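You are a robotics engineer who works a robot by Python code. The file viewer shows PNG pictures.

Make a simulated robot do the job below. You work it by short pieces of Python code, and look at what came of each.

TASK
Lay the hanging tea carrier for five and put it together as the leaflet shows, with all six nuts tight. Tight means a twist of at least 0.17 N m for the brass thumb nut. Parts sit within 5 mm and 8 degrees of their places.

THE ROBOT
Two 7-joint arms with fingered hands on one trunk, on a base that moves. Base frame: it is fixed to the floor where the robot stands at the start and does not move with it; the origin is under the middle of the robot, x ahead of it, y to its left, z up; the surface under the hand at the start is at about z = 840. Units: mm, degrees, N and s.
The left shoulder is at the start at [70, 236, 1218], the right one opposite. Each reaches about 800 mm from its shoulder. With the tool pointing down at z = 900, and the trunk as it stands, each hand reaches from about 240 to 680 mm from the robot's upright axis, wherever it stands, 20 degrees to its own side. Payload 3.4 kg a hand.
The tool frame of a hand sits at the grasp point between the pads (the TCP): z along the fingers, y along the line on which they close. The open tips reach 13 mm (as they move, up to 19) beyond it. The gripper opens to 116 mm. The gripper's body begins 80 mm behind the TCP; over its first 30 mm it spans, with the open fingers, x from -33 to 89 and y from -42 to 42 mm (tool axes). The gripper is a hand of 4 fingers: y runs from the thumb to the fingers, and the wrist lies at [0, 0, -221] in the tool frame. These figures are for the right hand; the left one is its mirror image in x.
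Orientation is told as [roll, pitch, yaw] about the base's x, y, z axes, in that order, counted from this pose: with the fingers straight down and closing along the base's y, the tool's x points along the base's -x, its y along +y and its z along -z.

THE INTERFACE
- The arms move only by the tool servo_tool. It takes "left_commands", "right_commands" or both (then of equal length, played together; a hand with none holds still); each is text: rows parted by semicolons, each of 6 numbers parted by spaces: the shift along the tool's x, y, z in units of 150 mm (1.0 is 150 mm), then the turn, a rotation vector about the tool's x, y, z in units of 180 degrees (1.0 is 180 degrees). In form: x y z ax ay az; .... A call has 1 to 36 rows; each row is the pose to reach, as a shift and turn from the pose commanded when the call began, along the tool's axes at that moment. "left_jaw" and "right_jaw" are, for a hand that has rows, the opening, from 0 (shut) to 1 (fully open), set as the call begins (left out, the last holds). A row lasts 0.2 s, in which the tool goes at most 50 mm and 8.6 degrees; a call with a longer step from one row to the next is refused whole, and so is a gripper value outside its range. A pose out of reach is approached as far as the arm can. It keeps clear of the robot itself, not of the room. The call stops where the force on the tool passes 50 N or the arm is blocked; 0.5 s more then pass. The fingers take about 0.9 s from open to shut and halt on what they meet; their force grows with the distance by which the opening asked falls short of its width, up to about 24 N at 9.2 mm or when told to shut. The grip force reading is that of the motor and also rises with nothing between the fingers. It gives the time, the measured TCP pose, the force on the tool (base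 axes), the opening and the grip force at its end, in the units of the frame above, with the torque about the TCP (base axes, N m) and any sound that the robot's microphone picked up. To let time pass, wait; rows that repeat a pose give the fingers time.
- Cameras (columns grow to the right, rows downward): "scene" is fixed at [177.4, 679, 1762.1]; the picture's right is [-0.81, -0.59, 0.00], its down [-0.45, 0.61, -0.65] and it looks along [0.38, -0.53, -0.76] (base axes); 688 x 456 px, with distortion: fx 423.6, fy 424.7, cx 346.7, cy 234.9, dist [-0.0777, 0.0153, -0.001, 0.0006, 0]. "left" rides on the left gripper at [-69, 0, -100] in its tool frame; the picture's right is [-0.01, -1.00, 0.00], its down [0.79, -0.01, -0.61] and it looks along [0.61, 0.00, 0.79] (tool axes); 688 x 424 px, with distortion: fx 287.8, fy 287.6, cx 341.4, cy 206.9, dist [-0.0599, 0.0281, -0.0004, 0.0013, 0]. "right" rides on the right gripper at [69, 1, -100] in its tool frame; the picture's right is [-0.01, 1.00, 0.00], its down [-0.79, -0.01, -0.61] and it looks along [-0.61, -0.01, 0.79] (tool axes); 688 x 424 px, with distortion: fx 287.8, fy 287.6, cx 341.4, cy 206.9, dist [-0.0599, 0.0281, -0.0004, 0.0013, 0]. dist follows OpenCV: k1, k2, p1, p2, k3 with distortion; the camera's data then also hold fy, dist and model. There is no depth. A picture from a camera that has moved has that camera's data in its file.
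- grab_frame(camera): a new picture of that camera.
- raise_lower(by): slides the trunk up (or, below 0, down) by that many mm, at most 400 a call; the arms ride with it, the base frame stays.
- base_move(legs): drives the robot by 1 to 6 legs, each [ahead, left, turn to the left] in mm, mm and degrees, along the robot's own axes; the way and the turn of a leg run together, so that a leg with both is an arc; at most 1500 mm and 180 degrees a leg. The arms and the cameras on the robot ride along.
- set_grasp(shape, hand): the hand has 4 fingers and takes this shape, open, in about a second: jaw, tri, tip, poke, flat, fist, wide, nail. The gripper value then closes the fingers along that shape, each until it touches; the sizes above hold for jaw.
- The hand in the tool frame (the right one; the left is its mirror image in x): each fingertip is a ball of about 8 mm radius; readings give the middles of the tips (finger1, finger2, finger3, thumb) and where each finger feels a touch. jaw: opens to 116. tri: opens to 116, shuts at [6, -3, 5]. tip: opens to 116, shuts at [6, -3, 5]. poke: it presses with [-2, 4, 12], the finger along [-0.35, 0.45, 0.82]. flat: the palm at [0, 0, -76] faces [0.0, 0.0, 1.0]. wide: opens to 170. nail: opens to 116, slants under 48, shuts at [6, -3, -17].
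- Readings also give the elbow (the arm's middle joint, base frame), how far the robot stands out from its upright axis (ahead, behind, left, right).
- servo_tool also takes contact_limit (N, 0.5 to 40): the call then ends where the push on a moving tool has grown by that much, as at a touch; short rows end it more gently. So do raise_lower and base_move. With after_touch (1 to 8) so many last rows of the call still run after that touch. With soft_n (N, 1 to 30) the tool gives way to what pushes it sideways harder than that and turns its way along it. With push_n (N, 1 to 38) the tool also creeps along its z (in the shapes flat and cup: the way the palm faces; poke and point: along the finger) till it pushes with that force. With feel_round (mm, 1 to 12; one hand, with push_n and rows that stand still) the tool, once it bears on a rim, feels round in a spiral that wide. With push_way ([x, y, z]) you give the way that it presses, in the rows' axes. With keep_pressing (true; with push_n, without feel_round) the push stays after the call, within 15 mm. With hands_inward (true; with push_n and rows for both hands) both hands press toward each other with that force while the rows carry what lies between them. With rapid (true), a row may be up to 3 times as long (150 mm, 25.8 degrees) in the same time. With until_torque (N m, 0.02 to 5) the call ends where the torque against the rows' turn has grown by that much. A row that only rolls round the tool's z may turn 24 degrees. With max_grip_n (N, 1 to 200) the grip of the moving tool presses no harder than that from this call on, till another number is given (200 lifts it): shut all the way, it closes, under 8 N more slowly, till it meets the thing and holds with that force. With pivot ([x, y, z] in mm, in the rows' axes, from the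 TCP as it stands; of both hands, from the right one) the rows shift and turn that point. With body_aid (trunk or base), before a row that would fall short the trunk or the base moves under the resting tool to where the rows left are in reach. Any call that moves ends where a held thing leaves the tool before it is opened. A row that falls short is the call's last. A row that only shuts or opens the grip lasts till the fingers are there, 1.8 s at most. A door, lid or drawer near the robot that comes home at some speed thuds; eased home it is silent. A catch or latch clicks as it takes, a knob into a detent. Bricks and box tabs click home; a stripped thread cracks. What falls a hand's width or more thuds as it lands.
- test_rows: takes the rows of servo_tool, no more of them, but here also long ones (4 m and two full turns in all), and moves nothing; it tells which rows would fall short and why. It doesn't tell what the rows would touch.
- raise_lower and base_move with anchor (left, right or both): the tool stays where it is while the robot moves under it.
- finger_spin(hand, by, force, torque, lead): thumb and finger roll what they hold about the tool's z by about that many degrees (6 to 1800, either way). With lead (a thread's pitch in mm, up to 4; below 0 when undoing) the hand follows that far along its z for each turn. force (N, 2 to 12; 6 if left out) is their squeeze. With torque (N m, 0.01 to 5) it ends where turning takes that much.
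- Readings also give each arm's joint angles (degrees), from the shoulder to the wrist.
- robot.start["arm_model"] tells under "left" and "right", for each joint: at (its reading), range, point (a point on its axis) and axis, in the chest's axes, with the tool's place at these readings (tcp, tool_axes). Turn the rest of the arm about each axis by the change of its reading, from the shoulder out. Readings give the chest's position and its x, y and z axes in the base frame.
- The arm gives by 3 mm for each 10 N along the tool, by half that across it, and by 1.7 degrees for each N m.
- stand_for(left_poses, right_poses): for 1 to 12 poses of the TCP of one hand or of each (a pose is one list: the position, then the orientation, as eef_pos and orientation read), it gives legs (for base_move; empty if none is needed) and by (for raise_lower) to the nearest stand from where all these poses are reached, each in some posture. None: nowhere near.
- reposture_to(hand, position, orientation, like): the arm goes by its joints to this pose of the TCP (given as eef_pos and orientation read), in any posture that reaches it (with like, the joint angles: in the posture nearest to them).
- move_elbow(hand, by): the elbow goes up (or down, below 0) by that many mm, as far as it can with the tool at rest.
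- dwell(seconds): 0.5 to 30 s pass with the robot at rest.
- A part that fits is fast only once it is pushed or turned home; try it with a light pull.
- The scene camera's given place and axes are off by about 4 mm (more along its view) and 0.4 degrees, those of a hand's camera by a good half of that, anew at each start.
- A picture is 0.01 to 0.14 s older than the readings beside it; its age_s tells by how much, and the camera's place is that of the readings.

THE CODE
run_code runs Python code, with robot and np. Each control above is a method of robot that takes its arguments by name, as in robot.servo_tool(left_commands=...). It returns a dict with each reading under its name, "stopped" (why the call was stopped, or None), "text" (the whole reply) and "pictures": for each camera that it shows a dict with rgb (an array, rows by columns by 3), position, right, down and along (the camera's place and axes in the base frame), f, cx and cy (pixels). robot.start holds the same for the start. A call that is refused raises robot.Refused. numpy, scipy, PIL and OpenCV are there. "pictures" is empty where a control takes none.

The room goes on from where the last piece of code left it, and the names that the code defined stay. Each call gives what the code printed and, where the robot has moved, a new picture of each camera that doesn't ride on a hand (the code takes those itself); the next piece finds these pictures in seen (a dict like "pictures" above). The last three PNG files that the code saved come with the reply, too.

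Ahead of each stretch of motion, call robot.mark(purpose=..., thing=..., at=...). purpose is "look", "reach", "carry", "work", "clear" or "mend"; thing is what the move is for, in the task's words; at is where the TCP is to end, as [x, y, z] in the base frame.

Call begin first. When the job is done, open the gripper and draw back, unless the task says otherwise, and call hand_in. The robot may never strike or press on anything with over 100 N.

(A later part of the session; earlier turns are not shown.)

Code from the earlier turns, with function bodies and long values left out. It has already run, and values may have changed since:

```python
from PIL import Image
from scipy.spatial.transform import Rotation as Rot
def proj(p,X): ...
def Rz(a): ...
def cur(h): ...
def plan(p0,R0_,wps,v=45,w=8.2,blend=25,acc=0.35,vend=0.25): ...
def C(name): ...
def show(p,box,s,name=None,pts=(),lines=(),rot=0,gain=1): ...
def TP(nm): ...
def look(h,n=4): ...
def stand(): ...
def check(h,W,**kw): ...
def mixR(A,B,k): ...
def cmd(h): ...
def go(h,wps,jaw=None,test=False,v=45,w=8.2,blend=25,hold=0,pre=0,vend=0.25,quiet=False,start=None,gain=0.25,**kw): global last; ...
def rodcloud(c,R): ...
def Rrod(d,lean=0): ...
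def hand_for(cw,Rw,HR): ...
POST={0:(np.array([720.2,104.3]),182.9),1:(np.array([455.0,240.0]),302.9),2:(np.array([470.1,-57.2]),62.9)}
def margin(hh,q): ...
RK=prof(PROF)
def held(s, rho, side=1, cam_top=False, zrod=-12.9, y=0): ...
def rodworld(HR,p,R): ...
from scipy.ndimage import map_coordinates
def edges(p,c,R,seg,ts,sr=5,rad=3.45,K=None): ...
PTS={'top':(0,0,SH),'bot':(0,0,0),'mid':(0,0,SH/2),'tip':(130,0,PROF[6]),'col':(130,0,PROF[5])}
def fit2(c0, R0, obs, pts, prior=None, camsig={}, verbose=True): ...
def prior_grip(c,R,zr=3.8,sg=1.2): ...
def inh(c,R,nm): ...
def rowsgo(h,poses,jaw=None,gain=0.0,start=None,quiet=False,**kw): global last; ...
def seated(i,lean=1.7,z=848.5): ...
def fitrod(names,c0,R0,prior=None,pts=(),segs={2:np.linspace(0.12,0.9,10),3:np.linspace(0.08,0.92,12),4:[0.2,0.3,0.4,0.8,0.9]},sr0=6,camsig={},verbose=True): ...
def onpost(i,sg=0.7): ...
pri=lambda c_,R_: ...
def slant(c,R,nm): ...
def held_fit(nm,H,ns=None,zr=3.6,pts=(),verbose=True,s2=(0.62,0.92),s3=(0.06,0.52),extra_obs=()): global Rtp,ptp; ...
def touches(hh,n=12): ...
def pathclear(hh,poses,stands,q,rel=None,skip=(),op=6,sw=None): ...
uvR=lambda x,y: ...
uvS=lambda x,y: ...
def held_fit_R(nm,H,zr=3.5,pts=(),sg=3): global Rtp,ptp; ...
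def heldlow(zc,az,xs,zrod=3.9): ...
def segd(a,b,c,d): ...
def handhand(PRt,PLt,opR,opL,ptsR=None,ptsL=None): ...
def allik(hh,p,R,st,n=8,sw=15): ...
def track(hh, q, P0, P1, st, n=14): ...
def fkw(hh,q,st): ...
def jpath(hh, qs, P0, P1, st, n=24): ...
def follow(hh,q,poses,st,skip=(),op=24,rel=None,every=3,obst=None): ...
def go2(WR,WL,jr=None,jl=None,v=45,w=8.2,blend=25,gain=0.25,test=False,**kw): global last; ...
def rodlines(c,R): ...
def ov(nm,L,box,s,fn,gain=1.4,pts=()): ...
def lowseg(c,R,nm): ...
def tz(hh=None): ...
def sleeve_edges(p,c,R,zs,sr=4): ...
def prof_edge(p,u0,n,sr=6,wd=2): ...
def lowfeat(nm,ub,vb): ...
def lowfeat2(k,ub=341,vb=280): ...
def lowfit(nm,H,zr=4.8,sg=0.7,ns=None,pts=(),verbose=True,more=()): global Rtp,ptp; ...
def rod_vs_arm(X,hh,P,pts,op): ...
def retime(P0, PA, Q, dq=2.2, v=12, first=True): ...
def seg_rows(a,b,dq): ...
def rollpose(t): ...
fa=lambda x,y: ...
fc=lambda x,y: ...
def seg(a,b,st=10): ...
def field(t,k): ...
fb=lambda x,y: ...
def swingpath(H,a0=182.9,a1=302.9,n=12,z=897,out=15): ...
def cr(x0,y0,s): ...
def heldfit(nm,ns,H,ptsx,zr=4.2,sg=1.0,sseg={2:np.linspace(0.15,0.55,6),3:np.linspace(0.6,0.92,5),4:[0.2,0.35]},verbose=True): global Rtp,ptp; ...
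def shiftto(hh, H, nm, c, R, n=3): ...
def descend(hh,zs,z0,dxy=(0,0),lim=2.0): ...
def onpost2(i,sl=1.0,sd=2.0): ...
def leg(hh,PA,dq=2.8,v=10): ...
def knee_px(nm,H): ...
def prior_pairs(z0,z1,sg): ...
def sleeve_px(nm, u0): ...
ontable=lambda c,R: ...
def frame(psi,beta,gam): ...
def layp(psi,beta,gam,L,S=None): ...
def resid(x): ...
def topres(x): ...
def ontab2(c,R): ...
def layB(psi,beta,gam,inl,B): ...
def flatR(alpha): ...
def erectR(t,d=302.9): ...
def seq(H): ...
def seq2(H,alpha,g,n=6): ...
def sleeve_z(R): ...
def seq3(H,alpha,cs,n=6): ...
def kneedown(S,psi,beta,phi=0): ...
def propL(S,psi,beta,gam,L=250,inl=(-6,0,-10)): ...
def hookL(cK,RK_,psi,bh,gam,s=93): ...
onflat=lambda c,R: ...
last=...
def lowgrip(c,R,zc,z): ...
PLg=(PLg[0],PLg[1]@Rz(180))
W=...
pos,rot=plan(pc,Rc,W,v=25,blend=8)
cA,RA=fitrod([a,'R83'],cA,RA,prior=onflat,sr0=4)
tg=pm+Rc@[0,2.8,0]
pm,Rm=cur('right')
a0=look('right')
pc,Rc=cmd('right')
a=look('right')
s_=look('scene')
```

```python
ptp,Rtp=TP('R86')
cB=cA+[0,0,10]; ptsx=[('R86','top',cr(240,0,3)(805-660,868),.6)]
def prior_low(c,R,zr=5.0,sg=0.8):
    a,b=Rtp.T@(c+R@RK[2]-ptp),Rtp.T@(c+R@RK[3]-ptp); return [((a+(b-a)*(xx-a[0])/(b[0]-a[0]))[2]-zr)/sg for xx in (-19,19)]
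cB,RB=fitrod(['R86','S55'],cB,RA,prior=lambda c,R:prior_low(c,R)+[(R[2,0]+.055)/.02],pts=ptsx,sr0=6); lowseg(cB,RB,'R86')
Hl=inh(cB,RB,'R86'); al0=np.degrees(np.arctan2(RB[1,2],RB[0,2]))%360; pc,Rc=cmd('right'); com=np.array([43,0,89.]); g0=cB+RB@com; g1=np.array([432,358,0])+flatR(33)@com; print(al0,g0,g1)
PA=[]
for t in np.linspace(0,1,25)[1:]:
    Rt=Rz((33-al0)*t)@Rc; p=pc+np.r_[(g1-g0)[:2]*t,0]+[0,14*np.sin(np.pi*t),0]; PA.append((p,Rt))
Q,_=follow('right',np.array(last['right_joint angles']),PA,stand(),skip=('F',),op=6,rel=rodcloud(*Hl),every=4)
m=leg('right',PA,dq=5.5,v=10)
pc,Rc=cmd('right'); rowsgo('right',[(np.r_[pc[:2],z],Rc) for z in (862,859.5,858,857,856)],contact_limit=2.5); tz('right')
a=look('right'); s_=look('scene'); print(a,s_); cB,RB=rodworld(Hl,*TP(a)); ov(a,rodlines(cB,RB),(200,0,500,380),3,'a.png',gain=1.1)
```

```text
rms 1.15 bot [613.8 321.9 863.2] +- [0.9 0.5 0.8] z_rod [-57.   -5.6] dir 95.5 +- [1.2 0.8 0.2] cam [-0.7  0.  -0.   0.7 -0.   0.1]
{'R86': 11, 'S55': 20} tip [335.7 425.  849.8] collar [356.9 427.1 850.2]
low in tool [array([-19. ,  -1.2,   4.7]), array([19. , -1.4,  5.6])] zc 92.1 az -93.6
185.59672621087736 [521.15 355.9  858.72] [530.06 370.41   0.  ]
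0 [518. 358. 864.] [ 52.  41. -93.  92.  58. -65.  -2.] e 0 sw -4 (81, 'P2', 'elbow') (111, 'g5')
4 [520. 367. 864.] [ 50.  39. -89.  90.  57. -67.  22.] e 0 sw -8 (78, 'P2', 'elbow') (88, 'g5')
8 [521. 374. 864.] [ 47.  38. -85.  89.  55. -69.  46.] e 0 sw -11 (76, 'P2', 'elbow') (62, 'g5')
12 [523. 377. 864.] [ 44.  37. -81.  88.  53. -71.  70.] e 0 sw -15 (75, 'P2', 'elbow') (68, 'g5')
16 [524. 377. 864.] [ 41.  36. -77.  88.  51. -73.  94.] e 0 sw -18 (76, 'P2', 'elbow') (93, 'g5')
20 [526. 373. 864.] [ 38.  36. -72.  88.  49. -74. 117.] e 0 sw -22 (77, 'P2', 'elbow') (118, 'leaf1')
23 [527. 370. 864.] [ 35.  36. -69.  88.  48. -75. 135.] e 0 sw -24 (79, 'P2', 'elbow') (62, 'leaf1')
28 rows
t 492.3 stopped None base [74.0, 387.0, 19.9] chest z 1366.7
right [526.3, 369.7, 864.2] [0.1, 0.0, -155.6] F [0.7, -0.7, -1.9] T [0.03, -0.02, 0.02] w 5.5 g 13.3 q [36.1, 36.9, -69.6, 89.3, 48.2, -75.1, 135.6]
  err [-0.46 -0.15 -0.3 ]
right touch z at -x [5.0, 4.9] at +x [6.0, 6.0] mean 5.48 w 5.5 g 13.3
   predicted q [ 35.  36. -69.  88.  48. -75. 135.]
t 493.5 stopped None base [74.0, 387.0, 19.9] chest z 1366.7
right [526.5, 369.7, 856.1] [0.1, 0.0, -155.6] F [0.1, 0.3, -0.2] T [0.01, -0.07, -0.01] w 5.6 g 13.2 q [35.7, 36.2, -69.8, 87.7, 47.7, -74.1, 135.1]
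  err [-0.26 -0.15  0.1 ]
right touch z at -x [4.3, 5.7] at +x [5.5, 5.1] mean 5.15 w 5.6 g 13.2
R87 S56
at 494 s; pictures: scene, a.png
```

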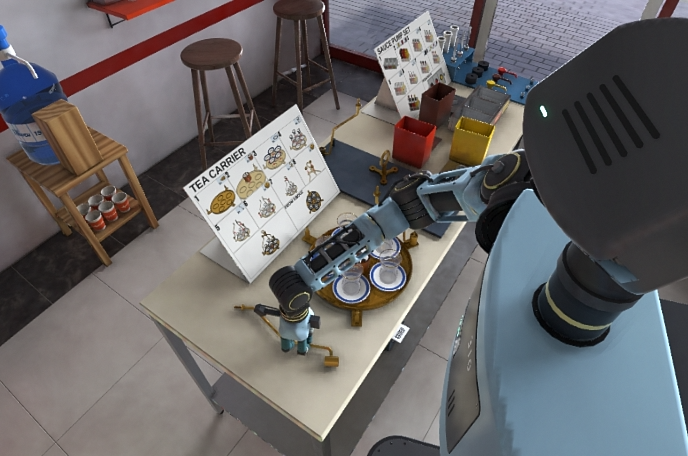

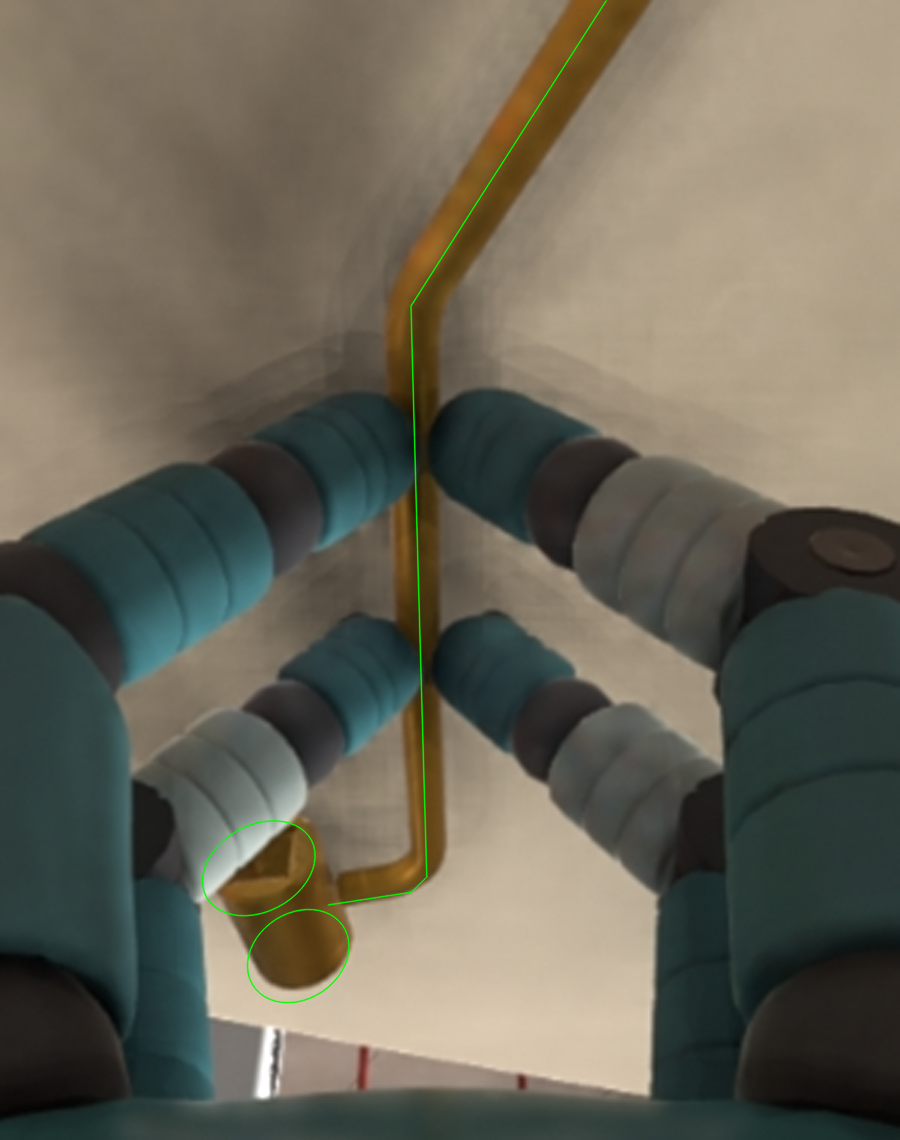

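```python
al=np.degrees(np.arctan2(RB[1,2],RB[0,2])); cC,RC=np.r_[cB[:2],852.9],flatR(al); print(al,cC)
HRf=held(32,0,1,False,4.2); PG=hand_for(cC,RC,HRf); pc,Rc=cmd('right')
W=[(pc+[0,0,17],mixR(Rc,PG[1],.02)),((pc+PG[0])/2+[0,0,26],mixR(Rc,PG[1],.5)),(PG[0]+[0,0,17],PG[1]),(PG[0]+[0,0,8],PG[1])]
pos,rot=plan(pc,Rc,W,v=25,blend=8); Q,_=follow('right',np.array(last['right_joint angles']),list(zip(pos,rot)),stand(),skip=('F',),every=10)
check('right',W,v=25,blend=8)
robot.mark(purpose='reach',thing='carrier arm by its slant',at=PG[0].round().tolist())
go('right',W,jaw=20,pre=2,v=25,blend=8)
a=look('right'); s_=look('scene'); print(a,s_)
onflat2=lambda c,R:[(c[2]-852.9)/.5,((c+R[:,2]*30)[2]-852.9)/.4,((c+R@PTS['col'])[2]-849.7)/.5]
cC,RC=fitrod([a,s_],cC,RC,prior=onflat2,sr0=7); slant(cC,RC,a)
ov(a,rodlines(cC,RC),(200,0,500,380),3,'a.png',gain=1.1); ov(s_,rodlines(cC,RC),(225,290,350,380),8,'c.png',gain=1.1)
```

```text
32.90828109199576 [426.66 354.44 852.9 ]
0 [527. 370. 864.] [ 36.  36. -70.  89.  48. -75. 134.] e 0 sw -23 (78, 'P2', 'elbow') 
10 [561. 375. 882.] [ 48.  36. -80.  84.  58. -72.  57.] e 0 sw -13 (78, 'P2', 'elbow') 
20 [590. 379. 865.] [ 55.  32. -88.  72.  65. -65. -15.] e 0 sw -6 (89, 'P2', 'elbow') 
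t 499.4 stopped None base [74.0, 387.0, 19.9] chest z 1366.9
right [588.8, 379.2, 863.3] [0.1, -0.3, -9.8] F [0.0, 0.6, -0.1] T [-0.02, 0.05, -0.01] w 20.8 g 0.2 q [54.2, 32.5, -87.8, 73.0, 64.5, -65.2, -14.9]
  err [-1.34 -0.1  -1.8 ]
R88 S57
rms 0.56 bot [427.2 356.4 853. ] +- [0.6 0.5 0.4] z_rod [48.2 31. ] dir 302.8 +- [1.5 0.2 0.1] cam [ 0.   0.1  0.5 -0.  -0.1 -0. ]
{'R88': 21, 'S57': 19} tip [722.1 391.7 848.8] collar [704.2 380.1 848.8]
slant in tool [array([-19. ,   1.4,  13.4]), array([19. ,  1.4, 12.5])] s 30.5
at 499 s; pictures: scene, a.png, c.png
```

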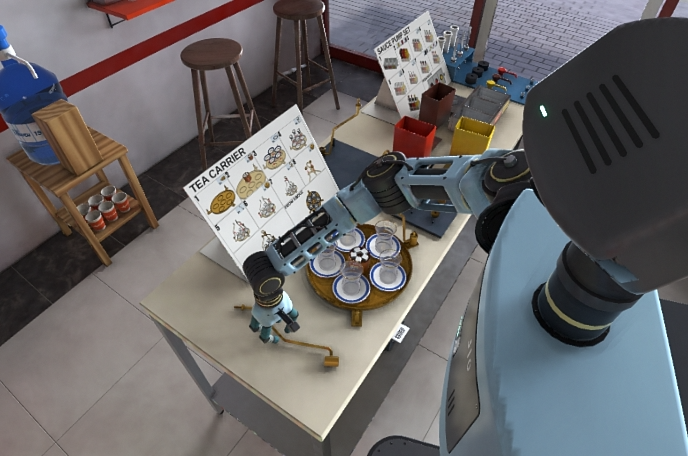

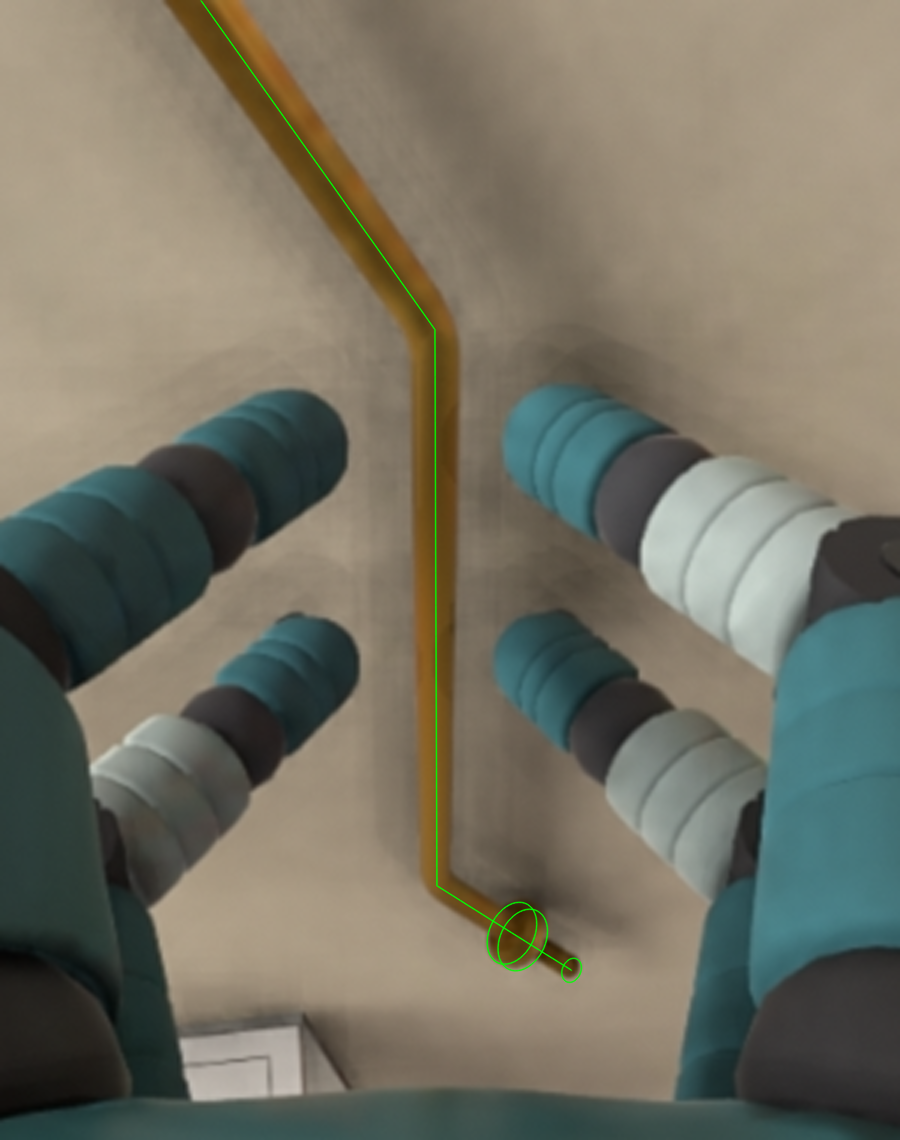

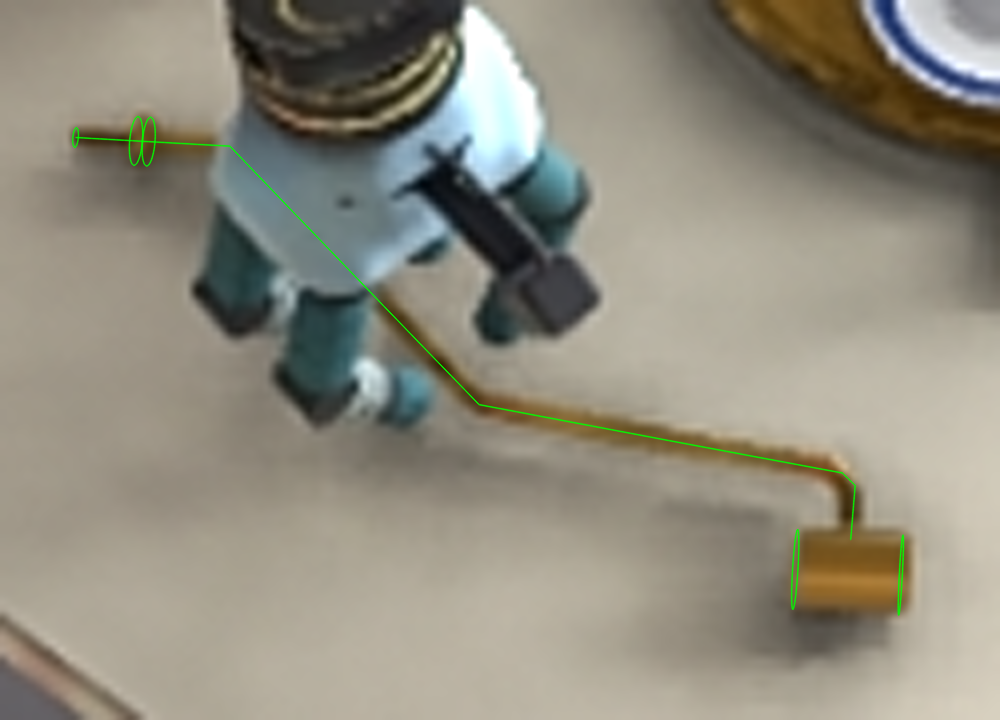

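```python
st=stand(); qR=np.array(last['right_joint angles']); PP=seq3(HRf,32.8,tuple(cC[:2]),n=9)
Q,PT_=follow('right',qR,PP,st,skip=('F',),op=6,every=1); print(round(min(margin('right',q).min() for q in Q)))
pc,Rc=cmd('right'); pm,Rm=cur('right'); Rn=Rot.from_rotvec(Rm[:,1]*np.radians(0.9)).as_matrix()@Rm
print('tip heights',[(Rn@[x,0,4.2])[2] for x in (-19,19)])
```

```text
0 [591. 381. 857.] [ 54.  30. -88.  69.  65. -65. -16.] e 0 sw -6 (90, 'P2', 'elbow') 
1 [588. 379. 883.] [ 54.  40. -89.  86.  55. -59.  -5.] e 0 sw -5 (83, 'P2', 'elbow') 
2 [582. 375. 908.] [ 52.  48. -89. 100.  42. -55.   6.] e 0 sw -4 (91, 'P2', 'elbow') 
3 [572. 369. 930.] [ 48.  55. -89. 111.  26. -52.  17.] e 0 sw -4 (97, 'P2', 'fore') 
4 [559. 360. 950.] [ 42.  61. -88. 119.   6. -50.  29.] e 0 sw -3 (94, 'g5', 'prox') 
5 [543. 350. 967.] [ 34.  66. -87. 124. -16. -49.  42.] e 0 sw -2 (84, 'g5', 'prox') 
6 [524. 338. 980.] [ 26.  69. -87. 126. -40. -51.  56.] e 0 sw 1 (75, 'g5', 'prox') 
7 [504. 325. 989.] [ 19.  69. -89. 124. -62. -57.  69.] e 0 sw 7 (68, 'g5', 'prox') 
8 [483. 311. 993.] [ 14.  67. -92. 119. -80. -66.  80.] e 0 sw 17 (64, 'g5', 'prox') 
9 [461. 297. 993.] [ 10.  63. -94. 110. -93. -77.  87.] e 0 sw 33 (61, 'g5', 'prox') 
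10 [ 475.  239. 1048.] [ 11.  81. -94. 121. -95. -77.  93.] e 0 sw 65 (67, 'g5', 'prox') 
11 [ 488.  181. 1048.] [ 11.  87. -95. 116. -98. -79. 105.] e 0 sw 76 (58, 'g3', 'prox') 
12 [ 488.  181. 1000.] [ 10.  78. -95. 105. -98. -80. 107.] e 0 sw 77 (17, 'g3', 'prox') 
18
tip heights [np.float64(-4.398726758914195), np.float64(-4.000799871581432)]
at 499 s; pictures: none, as the robot has not moved
```

```python
tg=pm+Rm@[-0.5,1.2,0]; Rcn=Rn@Rm.T@Rc
rowsgo('right',[(np.r_[tg[:2]+(pc-pm)[:2]*.5,z],Rcn) for z in (860,857,855.3,854.3)],jaw=15,contact_limit=6)
pc,Rc=cmd('right'); rowsgo('right',[(pc,Rc)]*4,jaw=0,max_grip_n=14); tz('right'); print(last['right_fingertips'],last['right_touch'])
a=look('right'); print(a); ptp,Rtp=TP(a)
cC,RC=fitrod([a],cC,RC,prior=lambda c,R:onflat2(c,R)+list((c[:2]-cC[:2])/4),sr0=6); slant(cC,RC,a); ov(a,rodlines(cC,RC),(200,0,500,380),3,'a.png',gain=1.1)
```

```text
t 500.4 stopped None base [74.0, 387.0, 19.9] chest z 1366.9
right [589.7, 379.1, 855.5] [0.0, 0.6, -9.8] F [-0.4, 0.2, -0.4] T [0.0, 0.01, 0.03] w 13.0 g 0.0 q [53.4, 31.0, -87.6, 69.8, 65.4, -64.4, -16.7]
  err [-0.3  -1.23  1.2 ]
t 502.0 stopped None base [74.0, 387.0, 19.9] chest z 1366.9
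right [589.8, 379.0, 855.1] [0.0, 0.5, -9.8] F [-1.3, 0.3, 0.2] T [-0.02, -0.01, 0.06] w 3.3 g 13.6 q [53.4, 31.0, -87.7, 69.8, 65.3, -64.4, -16.7]
  err [-0.2  -1.33  0.8 ]
right touch z at -x [4.8, 4.9] at +x [4.3, 3.8] mean 4.45 w 3.3 g 13.6
[[19.3, 9.6, 4.3], [-18.3, 9.4, 5.6], [-18.9, -7.5, 4.7], [18.8, -8.2, 4.2]] [[19.4, 3.7, 4.3], [-18.7, 4.2, 4.8], [-18.8, -2.9, 4.9], [18.3, -2.8, 3.8]]
R89
rms 0.36 bot [428.2 356.6 852.8] +- [0.7 0.7 0.4] z_rod [48.4 30.6] dir 302.3 +- [1.5 0.1 0.1] cam [-0.  -0.   0.1]
{'R89': 19} tip [723.3 389.3 849.6] collar [705.3 378.  849.5]
slant in tool [array([-19. ,  -0. ,   3.5]), array([19. ,  0.4,  3.1])] s 30.0
at 502 s; pictures: scene, a.png
```

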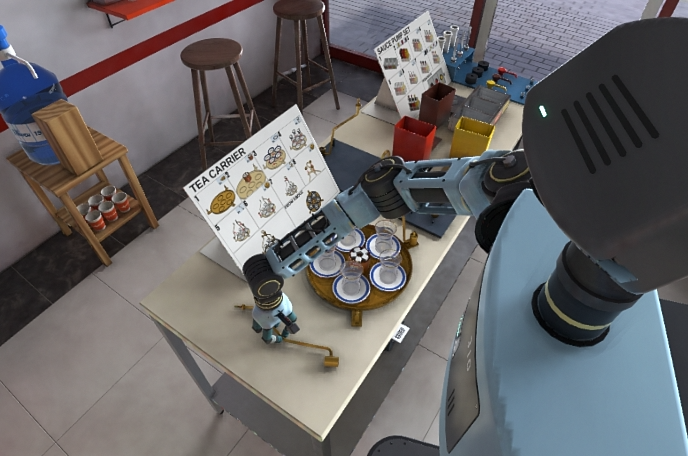

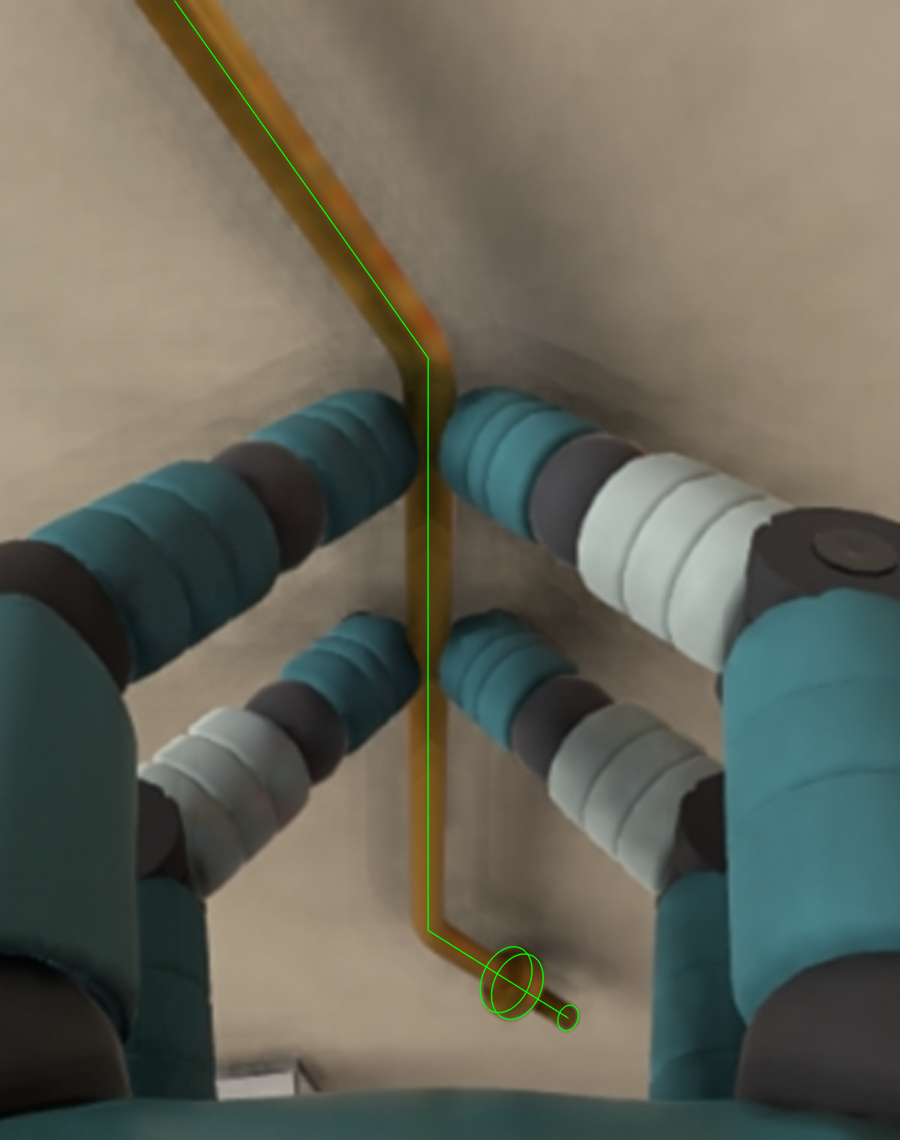

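```python
HF=inh(cC,RC,'R89'); Pc=cC+RC@[0,10.7,-2]; Rup=Rrod(302.9,0); Pe0=cmd('right'); Pm0=cur('right'); RC0=RC.copy()
def erect_pose(t):
    R=mixR(RC0,Rup,t); Q=R@RC0.T; lift=7*np.clip((t-0.7)/0.3,0,1)**1.5
    return Pc+Q@(Pm0[0]-Pc)+[0,0,lift]+(Pe0[0]-Pm0[0])*max(0,1-t*4),Q@Pm0[1]
def top_px(nm,H):
    p=C(nm); c,R=rodworld(H,*TP(nm)); L=[]
    for sg,ts in ((2,np.linspace(0.62,0.93,10)),(3,np.r_[np.linspace(0.55,0.92,10)]),(4,[0.15,0.22,0.3,0.37])):
        E=[e for e in edges(p,c,R,sg,ts,sr=6) if 0.8<e[4]<1.15]; M=np.array([(e[2]+e[3])/2 for e in E]); m=M.mean(0); d=np.linalg.svd(M-m)[2][0]; L.append((m,d))
    def X(a,b): return (a[0]+np.linalg.solve(np.c_[a[1],-b[1]],b[0]-a[0])[0]*a[1]).round(1)
    return X(L[0],L[1]),X(L[1],L[2])
print(top_px('R89',HF))
robot.mark(purpose='carry',thing='carrier arm to the left post',at=hand_for(*seated(1,0,849.5),HF)[0].round().tolist())
m=leg('right',[erect_pose(t) for t in np.linspace(0,1/3,13)[1:]],dq=2.4,v=7)
a=look('right'); s_=look('scene'); print(a,s_,top_px(a,HF)); c_,R_=rodworld(HF,*TP(a)); print(c_)
ov(a,rodlines(c_,R_),(200,0,500,380),3,'a.png',gain=1.1); ov(s_,rodlines(c_,R_),(225,270,350,380),8,'c.png',gain=1.1)
```

```text
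(array([343. , 120.2]), array([341.9, 309.4]))
22 rows
t 507.0 stopped None base [74.0, 387.0, 19.9] chest z 1366.4
right [566.0, 363.6, 928.1] [20.9, -21.4, -14.0] F [0.5, 0.1, 0.6] T [-0.02, 0.01, -0.03] w 3.3 g 14.3 q [46.9, 56.7, -88.1, 112.5, 24.9, -52.3, 16.6]
  err [-1.24 -0.48 -0.63]
right touch z at -x [6.0, 4.7] at +x [4.8, 3.1] mean 4.65 w 3.3 g 14.3
   predicted q [ 47.  56. -88. 112.  25. -53.  17.]
R90 S58 (array([345.2, 123.5]), array([340.4, 306.7]))
[422.43 352.47 851.9 ]
at 507 s; pictures: scene, a.png, c.png
```

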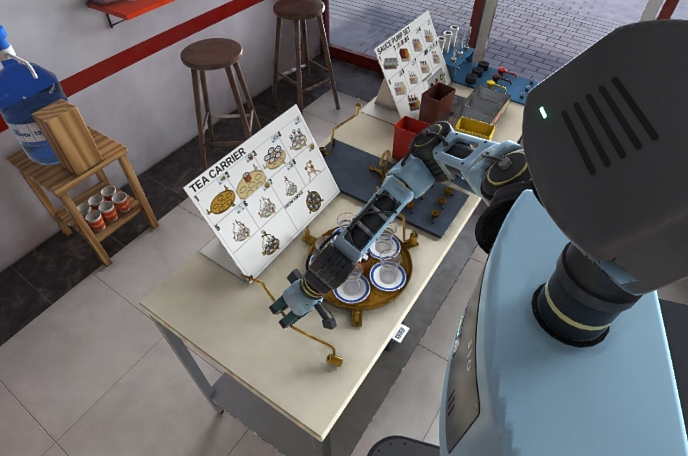

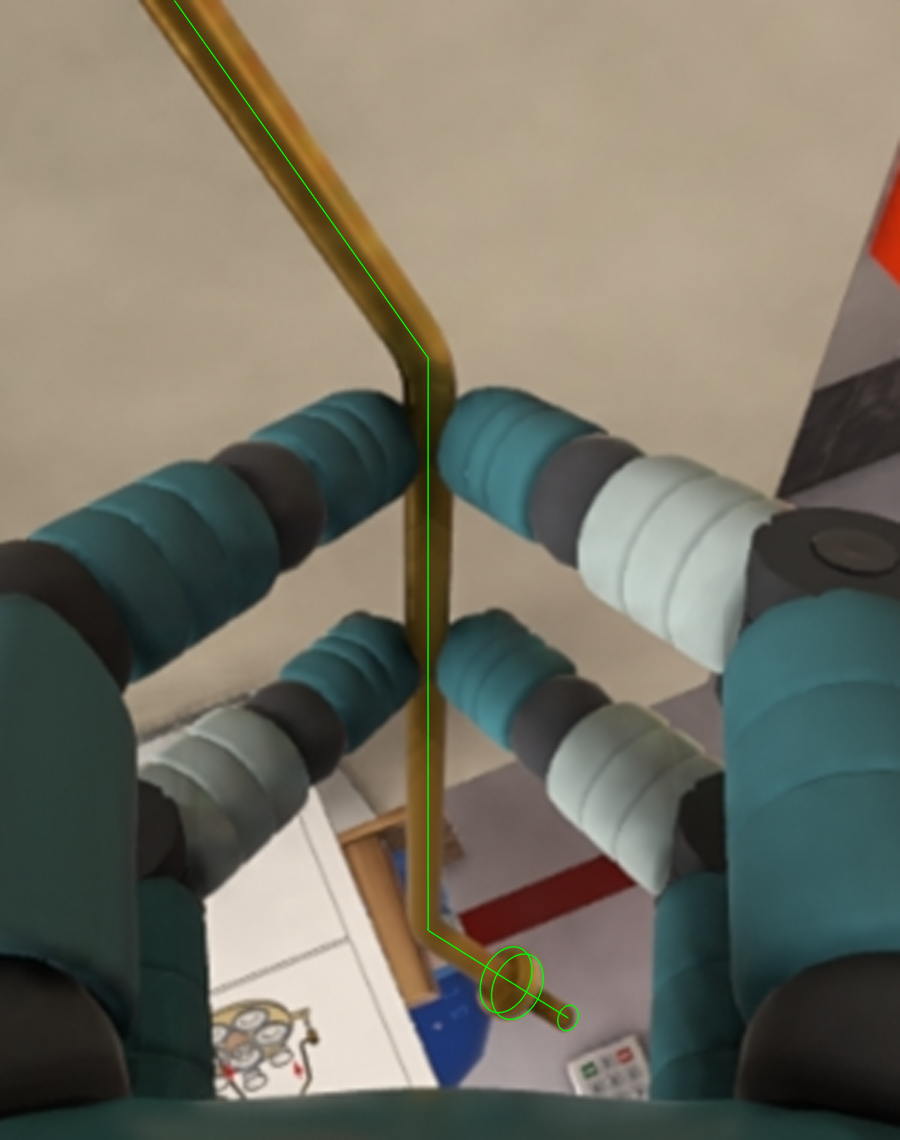

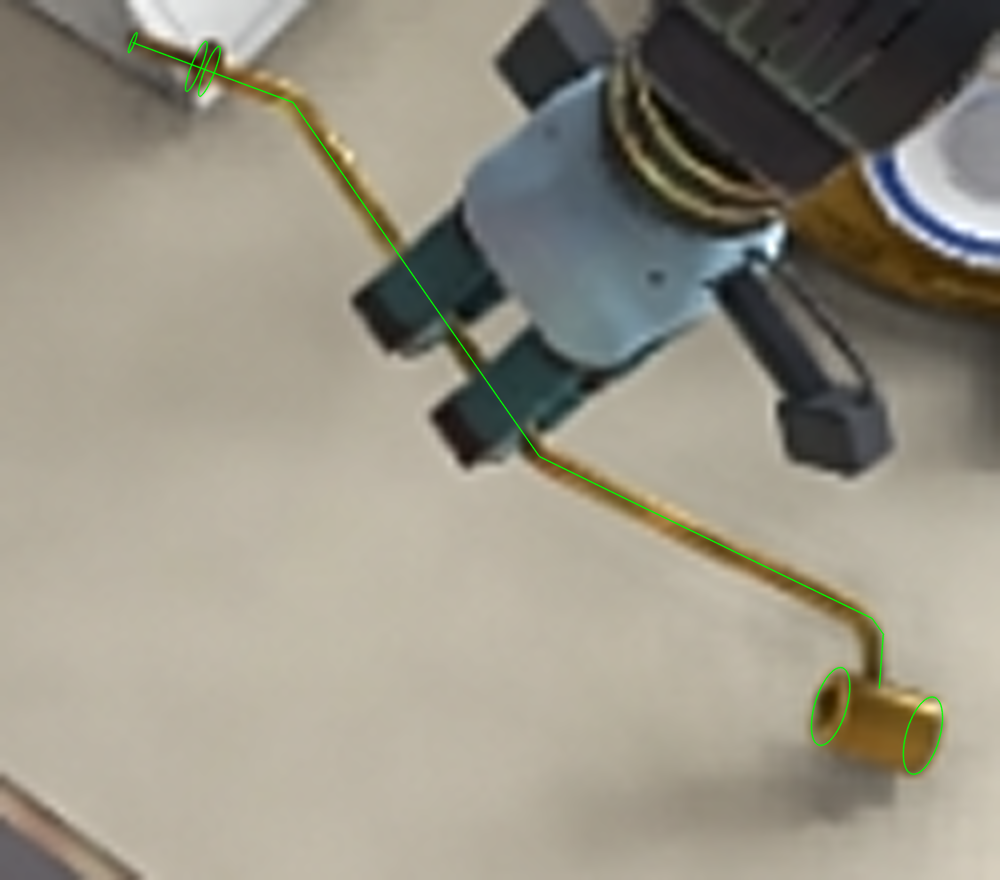

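```python
def collar_px(nm,u0=(370,328)):
    p=C(nm); im=p.get('flt',p['rgb']).astype(float); u=np.array(u0,float)
    for it in range(6):
        gx,gy=np.meshgrid(np.arange(-14,14.1,.5),np.arange(-14,14.1,.5)); V=np.stack([map_coordinates(im[...,k],[u[1]+gy,u[0]+gx],order=1) for k in range(3)],-1)
        w=np.clip(((V[...,0]-V[...,2])/(V.sum(-1)+1)-0.2)/0.1,0,1)*(V[...,1]>0.45*V[...,0])*(np.hypot(gx,gy)<13); u=u+[(w*gx).sum()/w.sum(),(w*gy).sum()/w.sum()]
    return u.round(1)
print(collar_px('R89'),collar_px('R90'))
ep=lambda t:(erect_pose(t)[0]+[0,0,1.3*min(1,(t-1/3)*12)],erect_pose(t)[1])
m=leg('right',[ep(t) for t in np.linspace(1/3,2/3,13)[1:]],dq=2.6,v=7)
a=look('right'); s_=look('scene'); print(a,s_,collar_px(a)); c_,R_=rodworld(HF,*TP(a)); print(c_)
ov(a,rodlines(c_,R_),(200,0,500,380),3,'a.png',gain=1.1); ov(s_,rodlines(c_,R_),(245,250,370,380),8,'c.png',gain=1.1)
```

```text
[370.4 326.9] [368.8 326.8]
27 rows
t 512.8 stopped None base [74.0, 387.0, 19.9] chest z 1366.1
right [515.8, 331.7, 981.0] [48.8, -39.8, -29.0] F [-0.5, -0.2, -1.5] T [0.01, -0.03, 0.01] w 2.5 g 13.7 q [23.6, 70.3, -86.5, 128.1, -40.9, -53.0, 55.8]
  err [-0.53 -0.37  0.62]
right touch z at -x [5.5, 5.0] at +x [4.6, 4.6] mean 4.92 w 2.5 g 13.7
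   predicted q [ 25.  70. -88. 128. -40. -53.  56.]
R91 S59 [371.3 328.5]
[420.1  350.41 850.65]
at 513 s; pictures: scene, a.png, c.png
```

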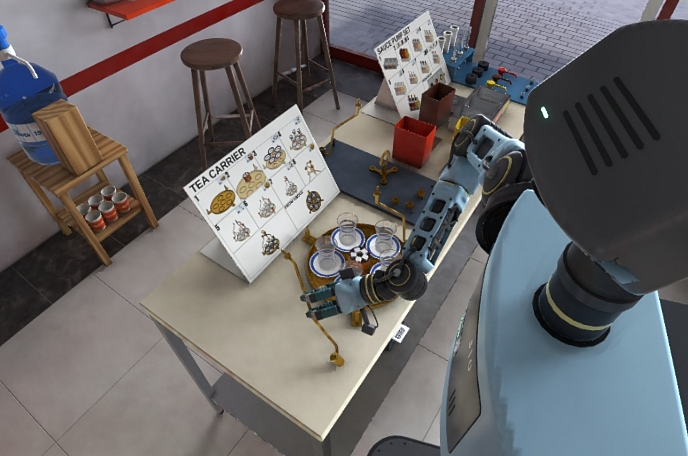

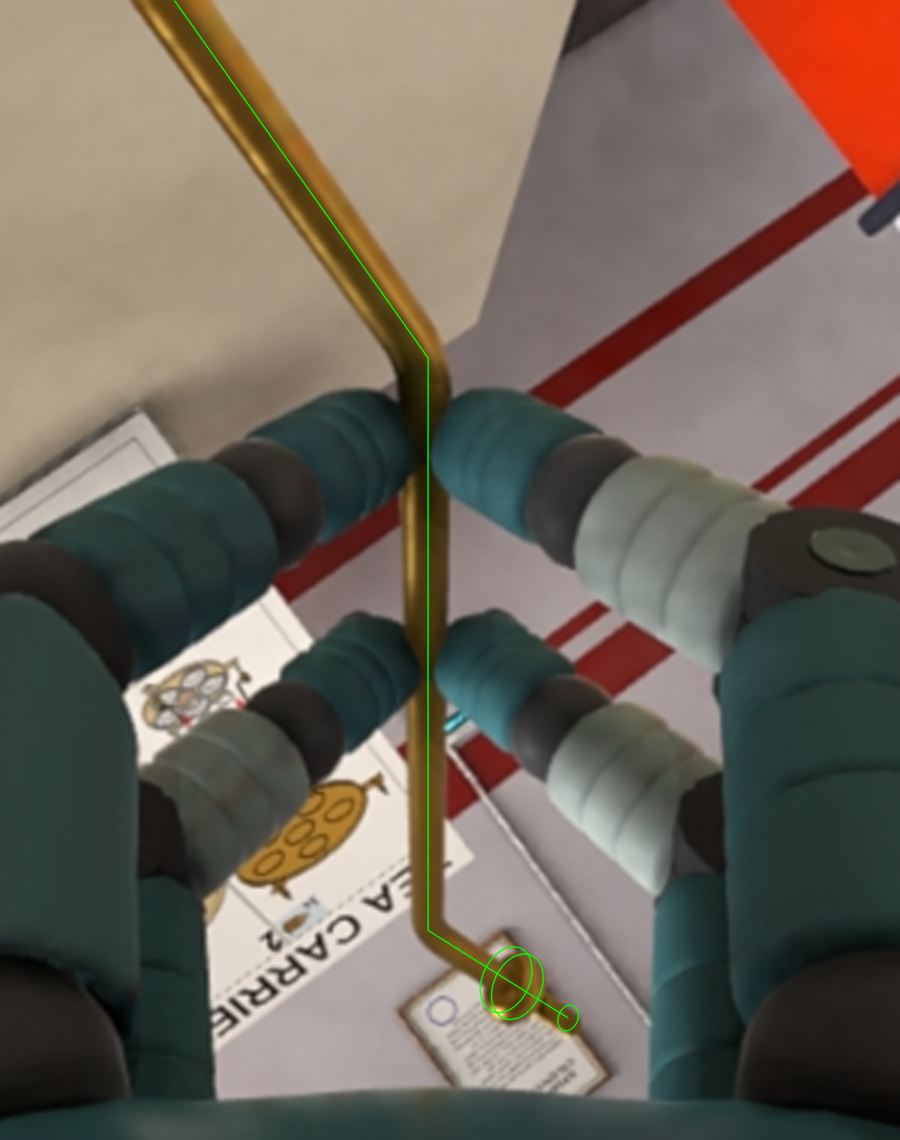

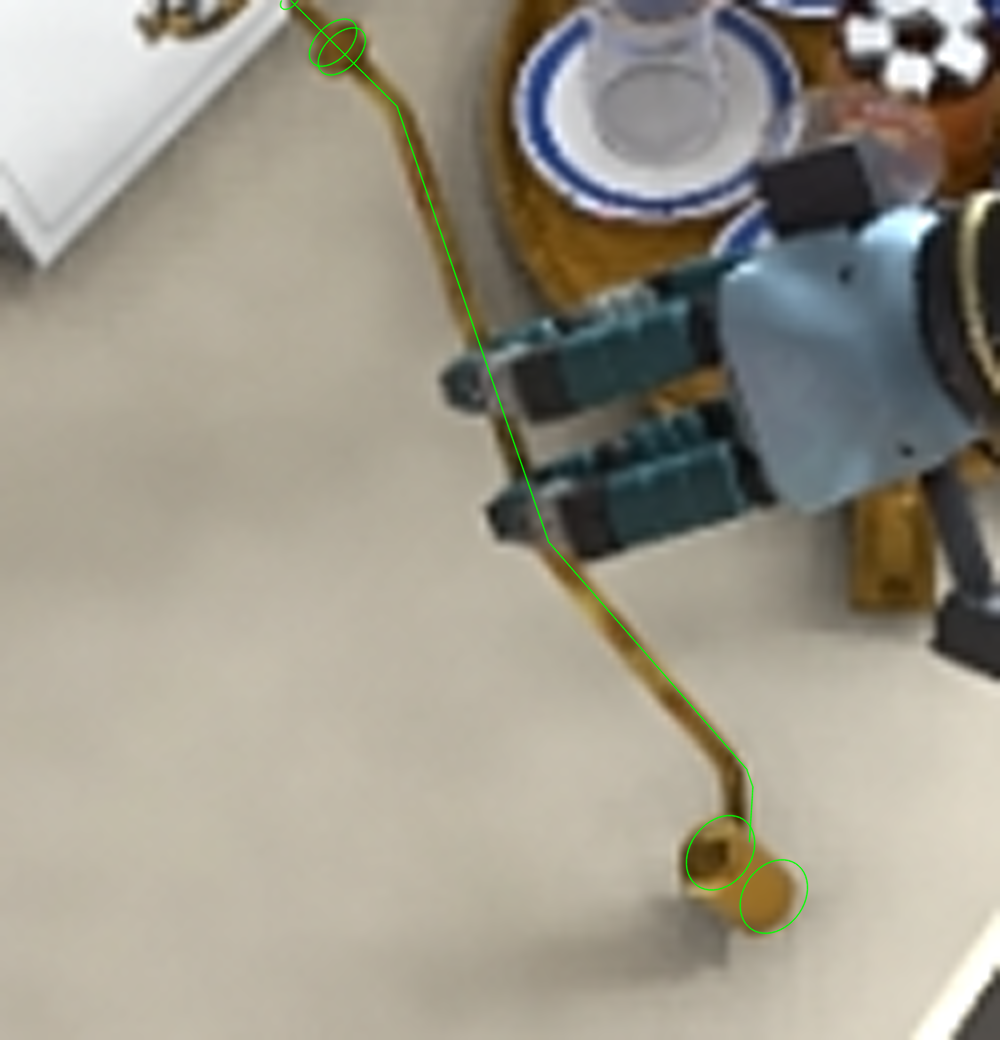

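```python
m=leg('right',[ep(t) for t in np.linspace(2/3,1,13)[1:]],dq=2.6,v=7)
a=look('right'); s_=look('scene'); print(a,s_,collar_px(a)); c_,R_=rodworld(HF,*TP(a)); print(c_,last['right_fingertips'])
ov(a,rodlines(c_,R_),(200,0,500,380),3,'a.png',gain=1.1); ov(s_,rodlines(c_,R_),(285,240,385,380),8,'c.png',gain=1.1)
```

```text
22 rows
t 517.5 stopped None base [74.0, 387.0, 19.9] chest z 1366.8
right [449.6, 290.3, 1001.1] [88.8, -48.0, -57.9] F [0.6, 1.1, -2.5] T [-0.07, 0.0, -0.03] w 2.6 g 14.3 q [10.5, 64.7, -96.0, 113.3, -91.6, -79.7, 84.3]
  err [-1.02 -1.17  0.05]
right touch z at -x [4.7, 5.2] at +x [5.5, 5.0] mean 5.1 w 2.6 g 14.3
   predicted q [  9.  65. -94. 114. -92. -79.  84.]
R92 S60 [370.7 326.8]
[417.02 348.35 852.48] [[19.1, 7.4, 3.6], [-18.9, 8.4, 4.2], [-19.3, -7.4, 3.7], [18.8, -9.3, 5.1]]
at 518 s; pictures: scene, a.png, c.png
```

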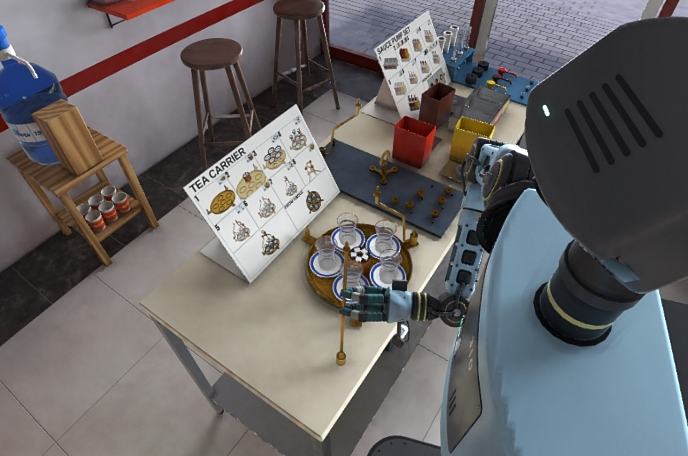

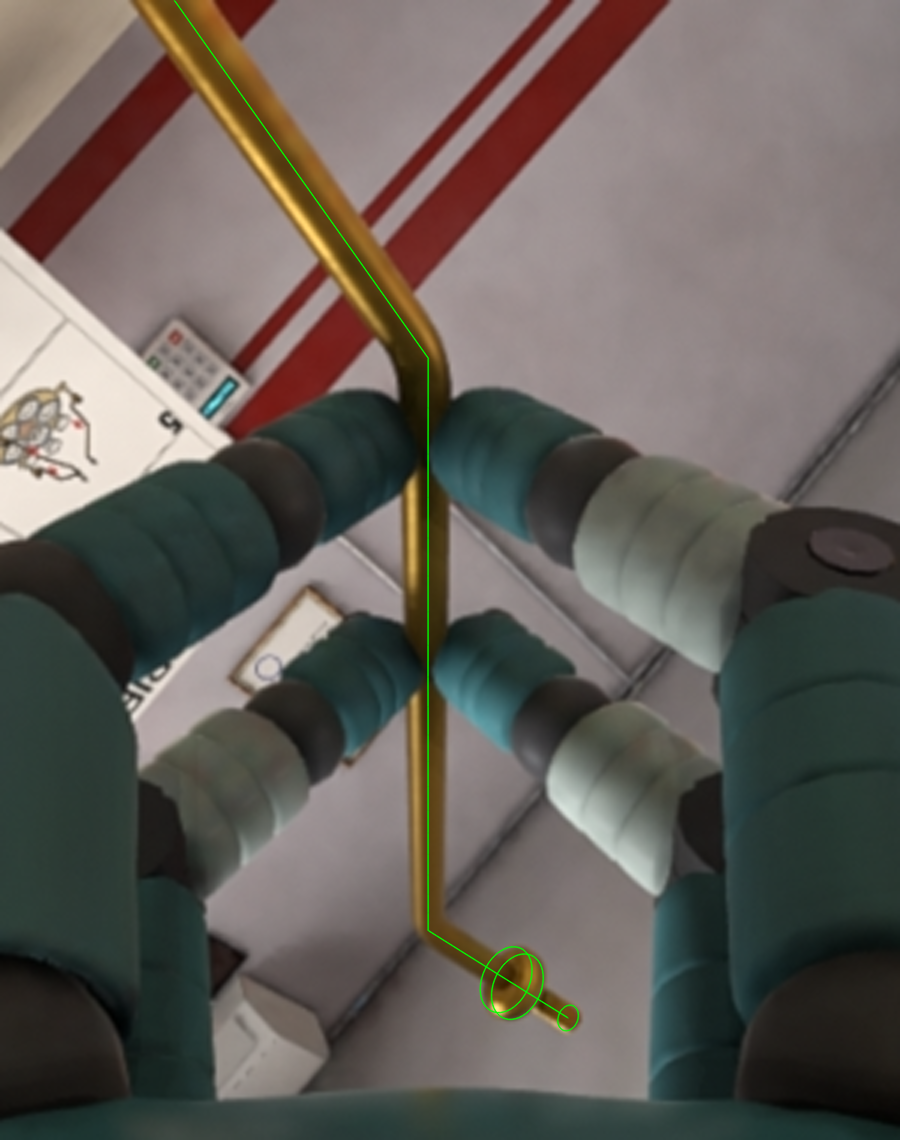

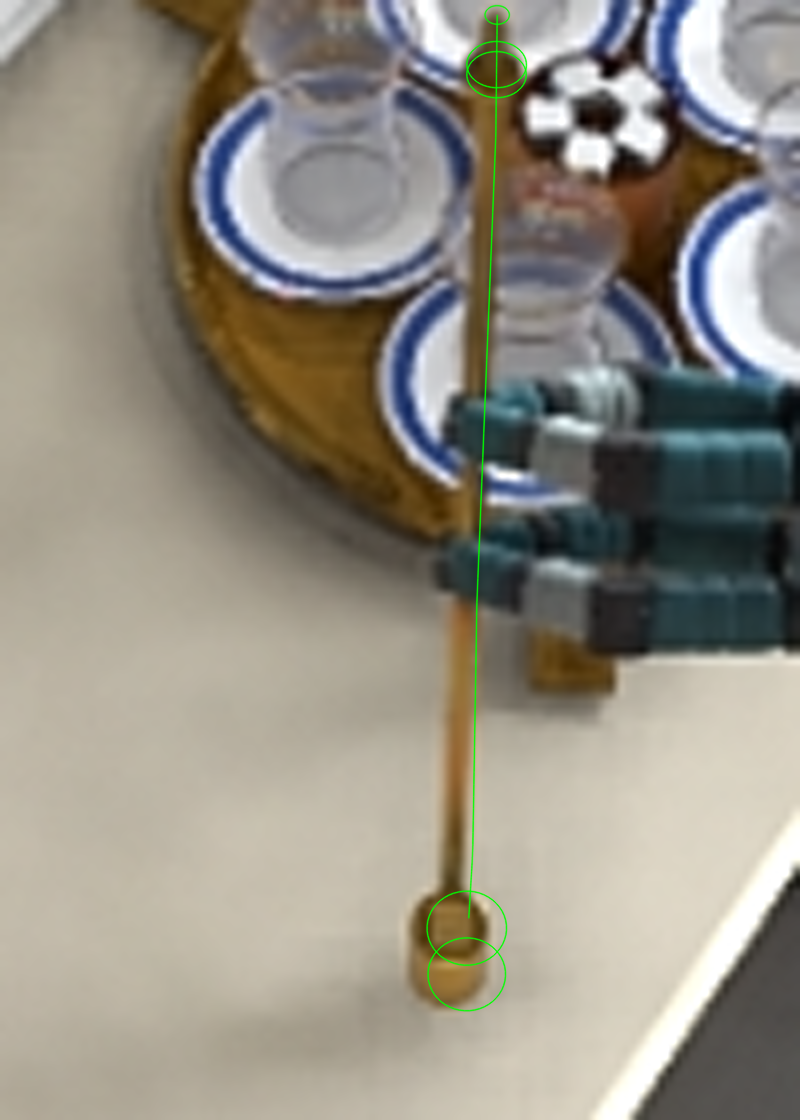

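```python
def heldfitB(nm,ns,H,ptsx,zr=5.3,sg=1.0,verbose=True,sseg={2:np.linspace(0.25,0.8,6),3:np.linspace(0.55,0.92,5),4:[0.2,0.35]}):
    global ptp,Rtp
    ptp,Rtp=TP(nm); cw,Rw=rodworld(H,ptp,Rtp); p=C(nm)
    for it in range(3):
        sr=(6,3,2)[it]
        E=edges(p,cw,Rw,2,np.linspace(0.6,0.93,10),sr=sr)+edges(p,cw,Rw,3,np.r_[0.2,0.24,0.28,np.linspace(0.5,0.92,12)],sr=sr)+edges(p,cw,Rw,4,[0.15,0.22,0.3,0.82,0.9],sr=sr,rad=3.2)
        obs=[(nm,e[0],(e[2]+e[3])/2,0.5) for e in E if e[5]>10 and 0.85<e[4]<1.15]
        if ns:
            for sg_,ts in sseg.items(): obs+=[(ns,e[0],(e[2]+e[3])/2,0.4) for e in edges(C(ns),cw,Rw,sg_,ts,sr=(2.5,1.5,1.2)[it]) if 0.75<e[4]<1.25 and e[5]>12]
        cw,Rw=fit2(cw,Rw,obs,list(ptsx),lambda c,R:prior_grip(c,R,zr,sg),camsig={ns:0.3,nm:0.6},verbose=verbose and it==2)
    if verbose: print(nm,len(obs),end=' '); slant(cw,Rw,nm); print('  res pts',[(k,w,(proj(C(k),cw+Rw@np.array(PTS[w],float))-uv).round(2)) for k,w,uv,s in ptsx])
    return cw,Rw
f4=cr(285,240,8)
ptsx=[('R92','col',cr(200,0,3)(513,983),.7),('S60','top',f4(450,928),.2)]
c_,R_=heldfitB('R92','S60',HF,ptsx); HF=inh(c_,R_,'R92'); ov('S60',rodlines(c_,R_),(285,240,385,380),8,'c.png',gain=1.1)
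(x1,y1),d1=POST[1]
RW=[(c_+[3,-8,20],mixR(R_,Rup,.3)),(np.array([436,285,897.]),Rup),(np.array([x1,y1,899.]),Rup)]
W=[hand_for(c,R,HF) for c,R in RW]; pos,rot=plan(*cmd('right'),W,v=6,w=2,blend=20)
Q,_=follow('right',np.array(last['right_joint angles']),list(zip(pos,rot)),stand(),skip=('F',),op=6,rel=rodcloud(*HF),every=4)
```

```text
rms 0.98 bot [421.7 351.  852. ] +- [0.6 0.6 0.8] z_rod [-1.4 -0.6] dir 303.8 +- [0.4 0.7 1.2] cam [ 0.1  0.7 -0.1 -0.1 -0.2  0. ]
R92 38 slant in tool [array([-19. ,  -0. ,   5.6]), array([19. ,  0.3,  5.6])] s 30.4
  res pts [('R92', 'col', array([-0.4 , -1.65])), ('S60', 'top', array([-0.01, -0.15]))]
0 [ 451.  291. 1003.] [ 11.  65. -96. 114. -91. -79.  84.] e 0 sw 39 (72, 'g5', 'prox') (116, 'g5')
4 [ 455.  280. 1021.] [ 11.  70. -96. 119. -91. -79.  84.] e 0 sw 48 (78, 'g5', 'prox') (115, 'g5')
8 [ 460.  260. 1032.] [ 11.  75. -96. 121. -91. -79.  86.] e 0 sw 61 (73, 'g5', 'prox') (97, 'g5')
12 [ 465.  239. 1041.] [ 11.  79. -96. 123. -92. -78.  89.] e 0 sw 69 (71, 'g5', 'prox') (79, 'g5')
16 [ 471.  217. 1047.] [ 11.  83. -96. 123. -93. -78.  93.] e 0 sw 74 (69, 'g5', 'prox') (59, 'g5')
20 [ 480.  196. 1048.] [ 11.  86. -96. 121. -94. -78.  98.] e 0 sw 76 (67, 'g3', 'prox') (37, 'g5')
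24 [ 487.  181. 1049.] [ 12.  88. -96. 120. -95. -78. 101.] e 0 sw 77 (61, 'g3', 'prox') (23, 'g5')
at 518 s; pictures: c.png
```

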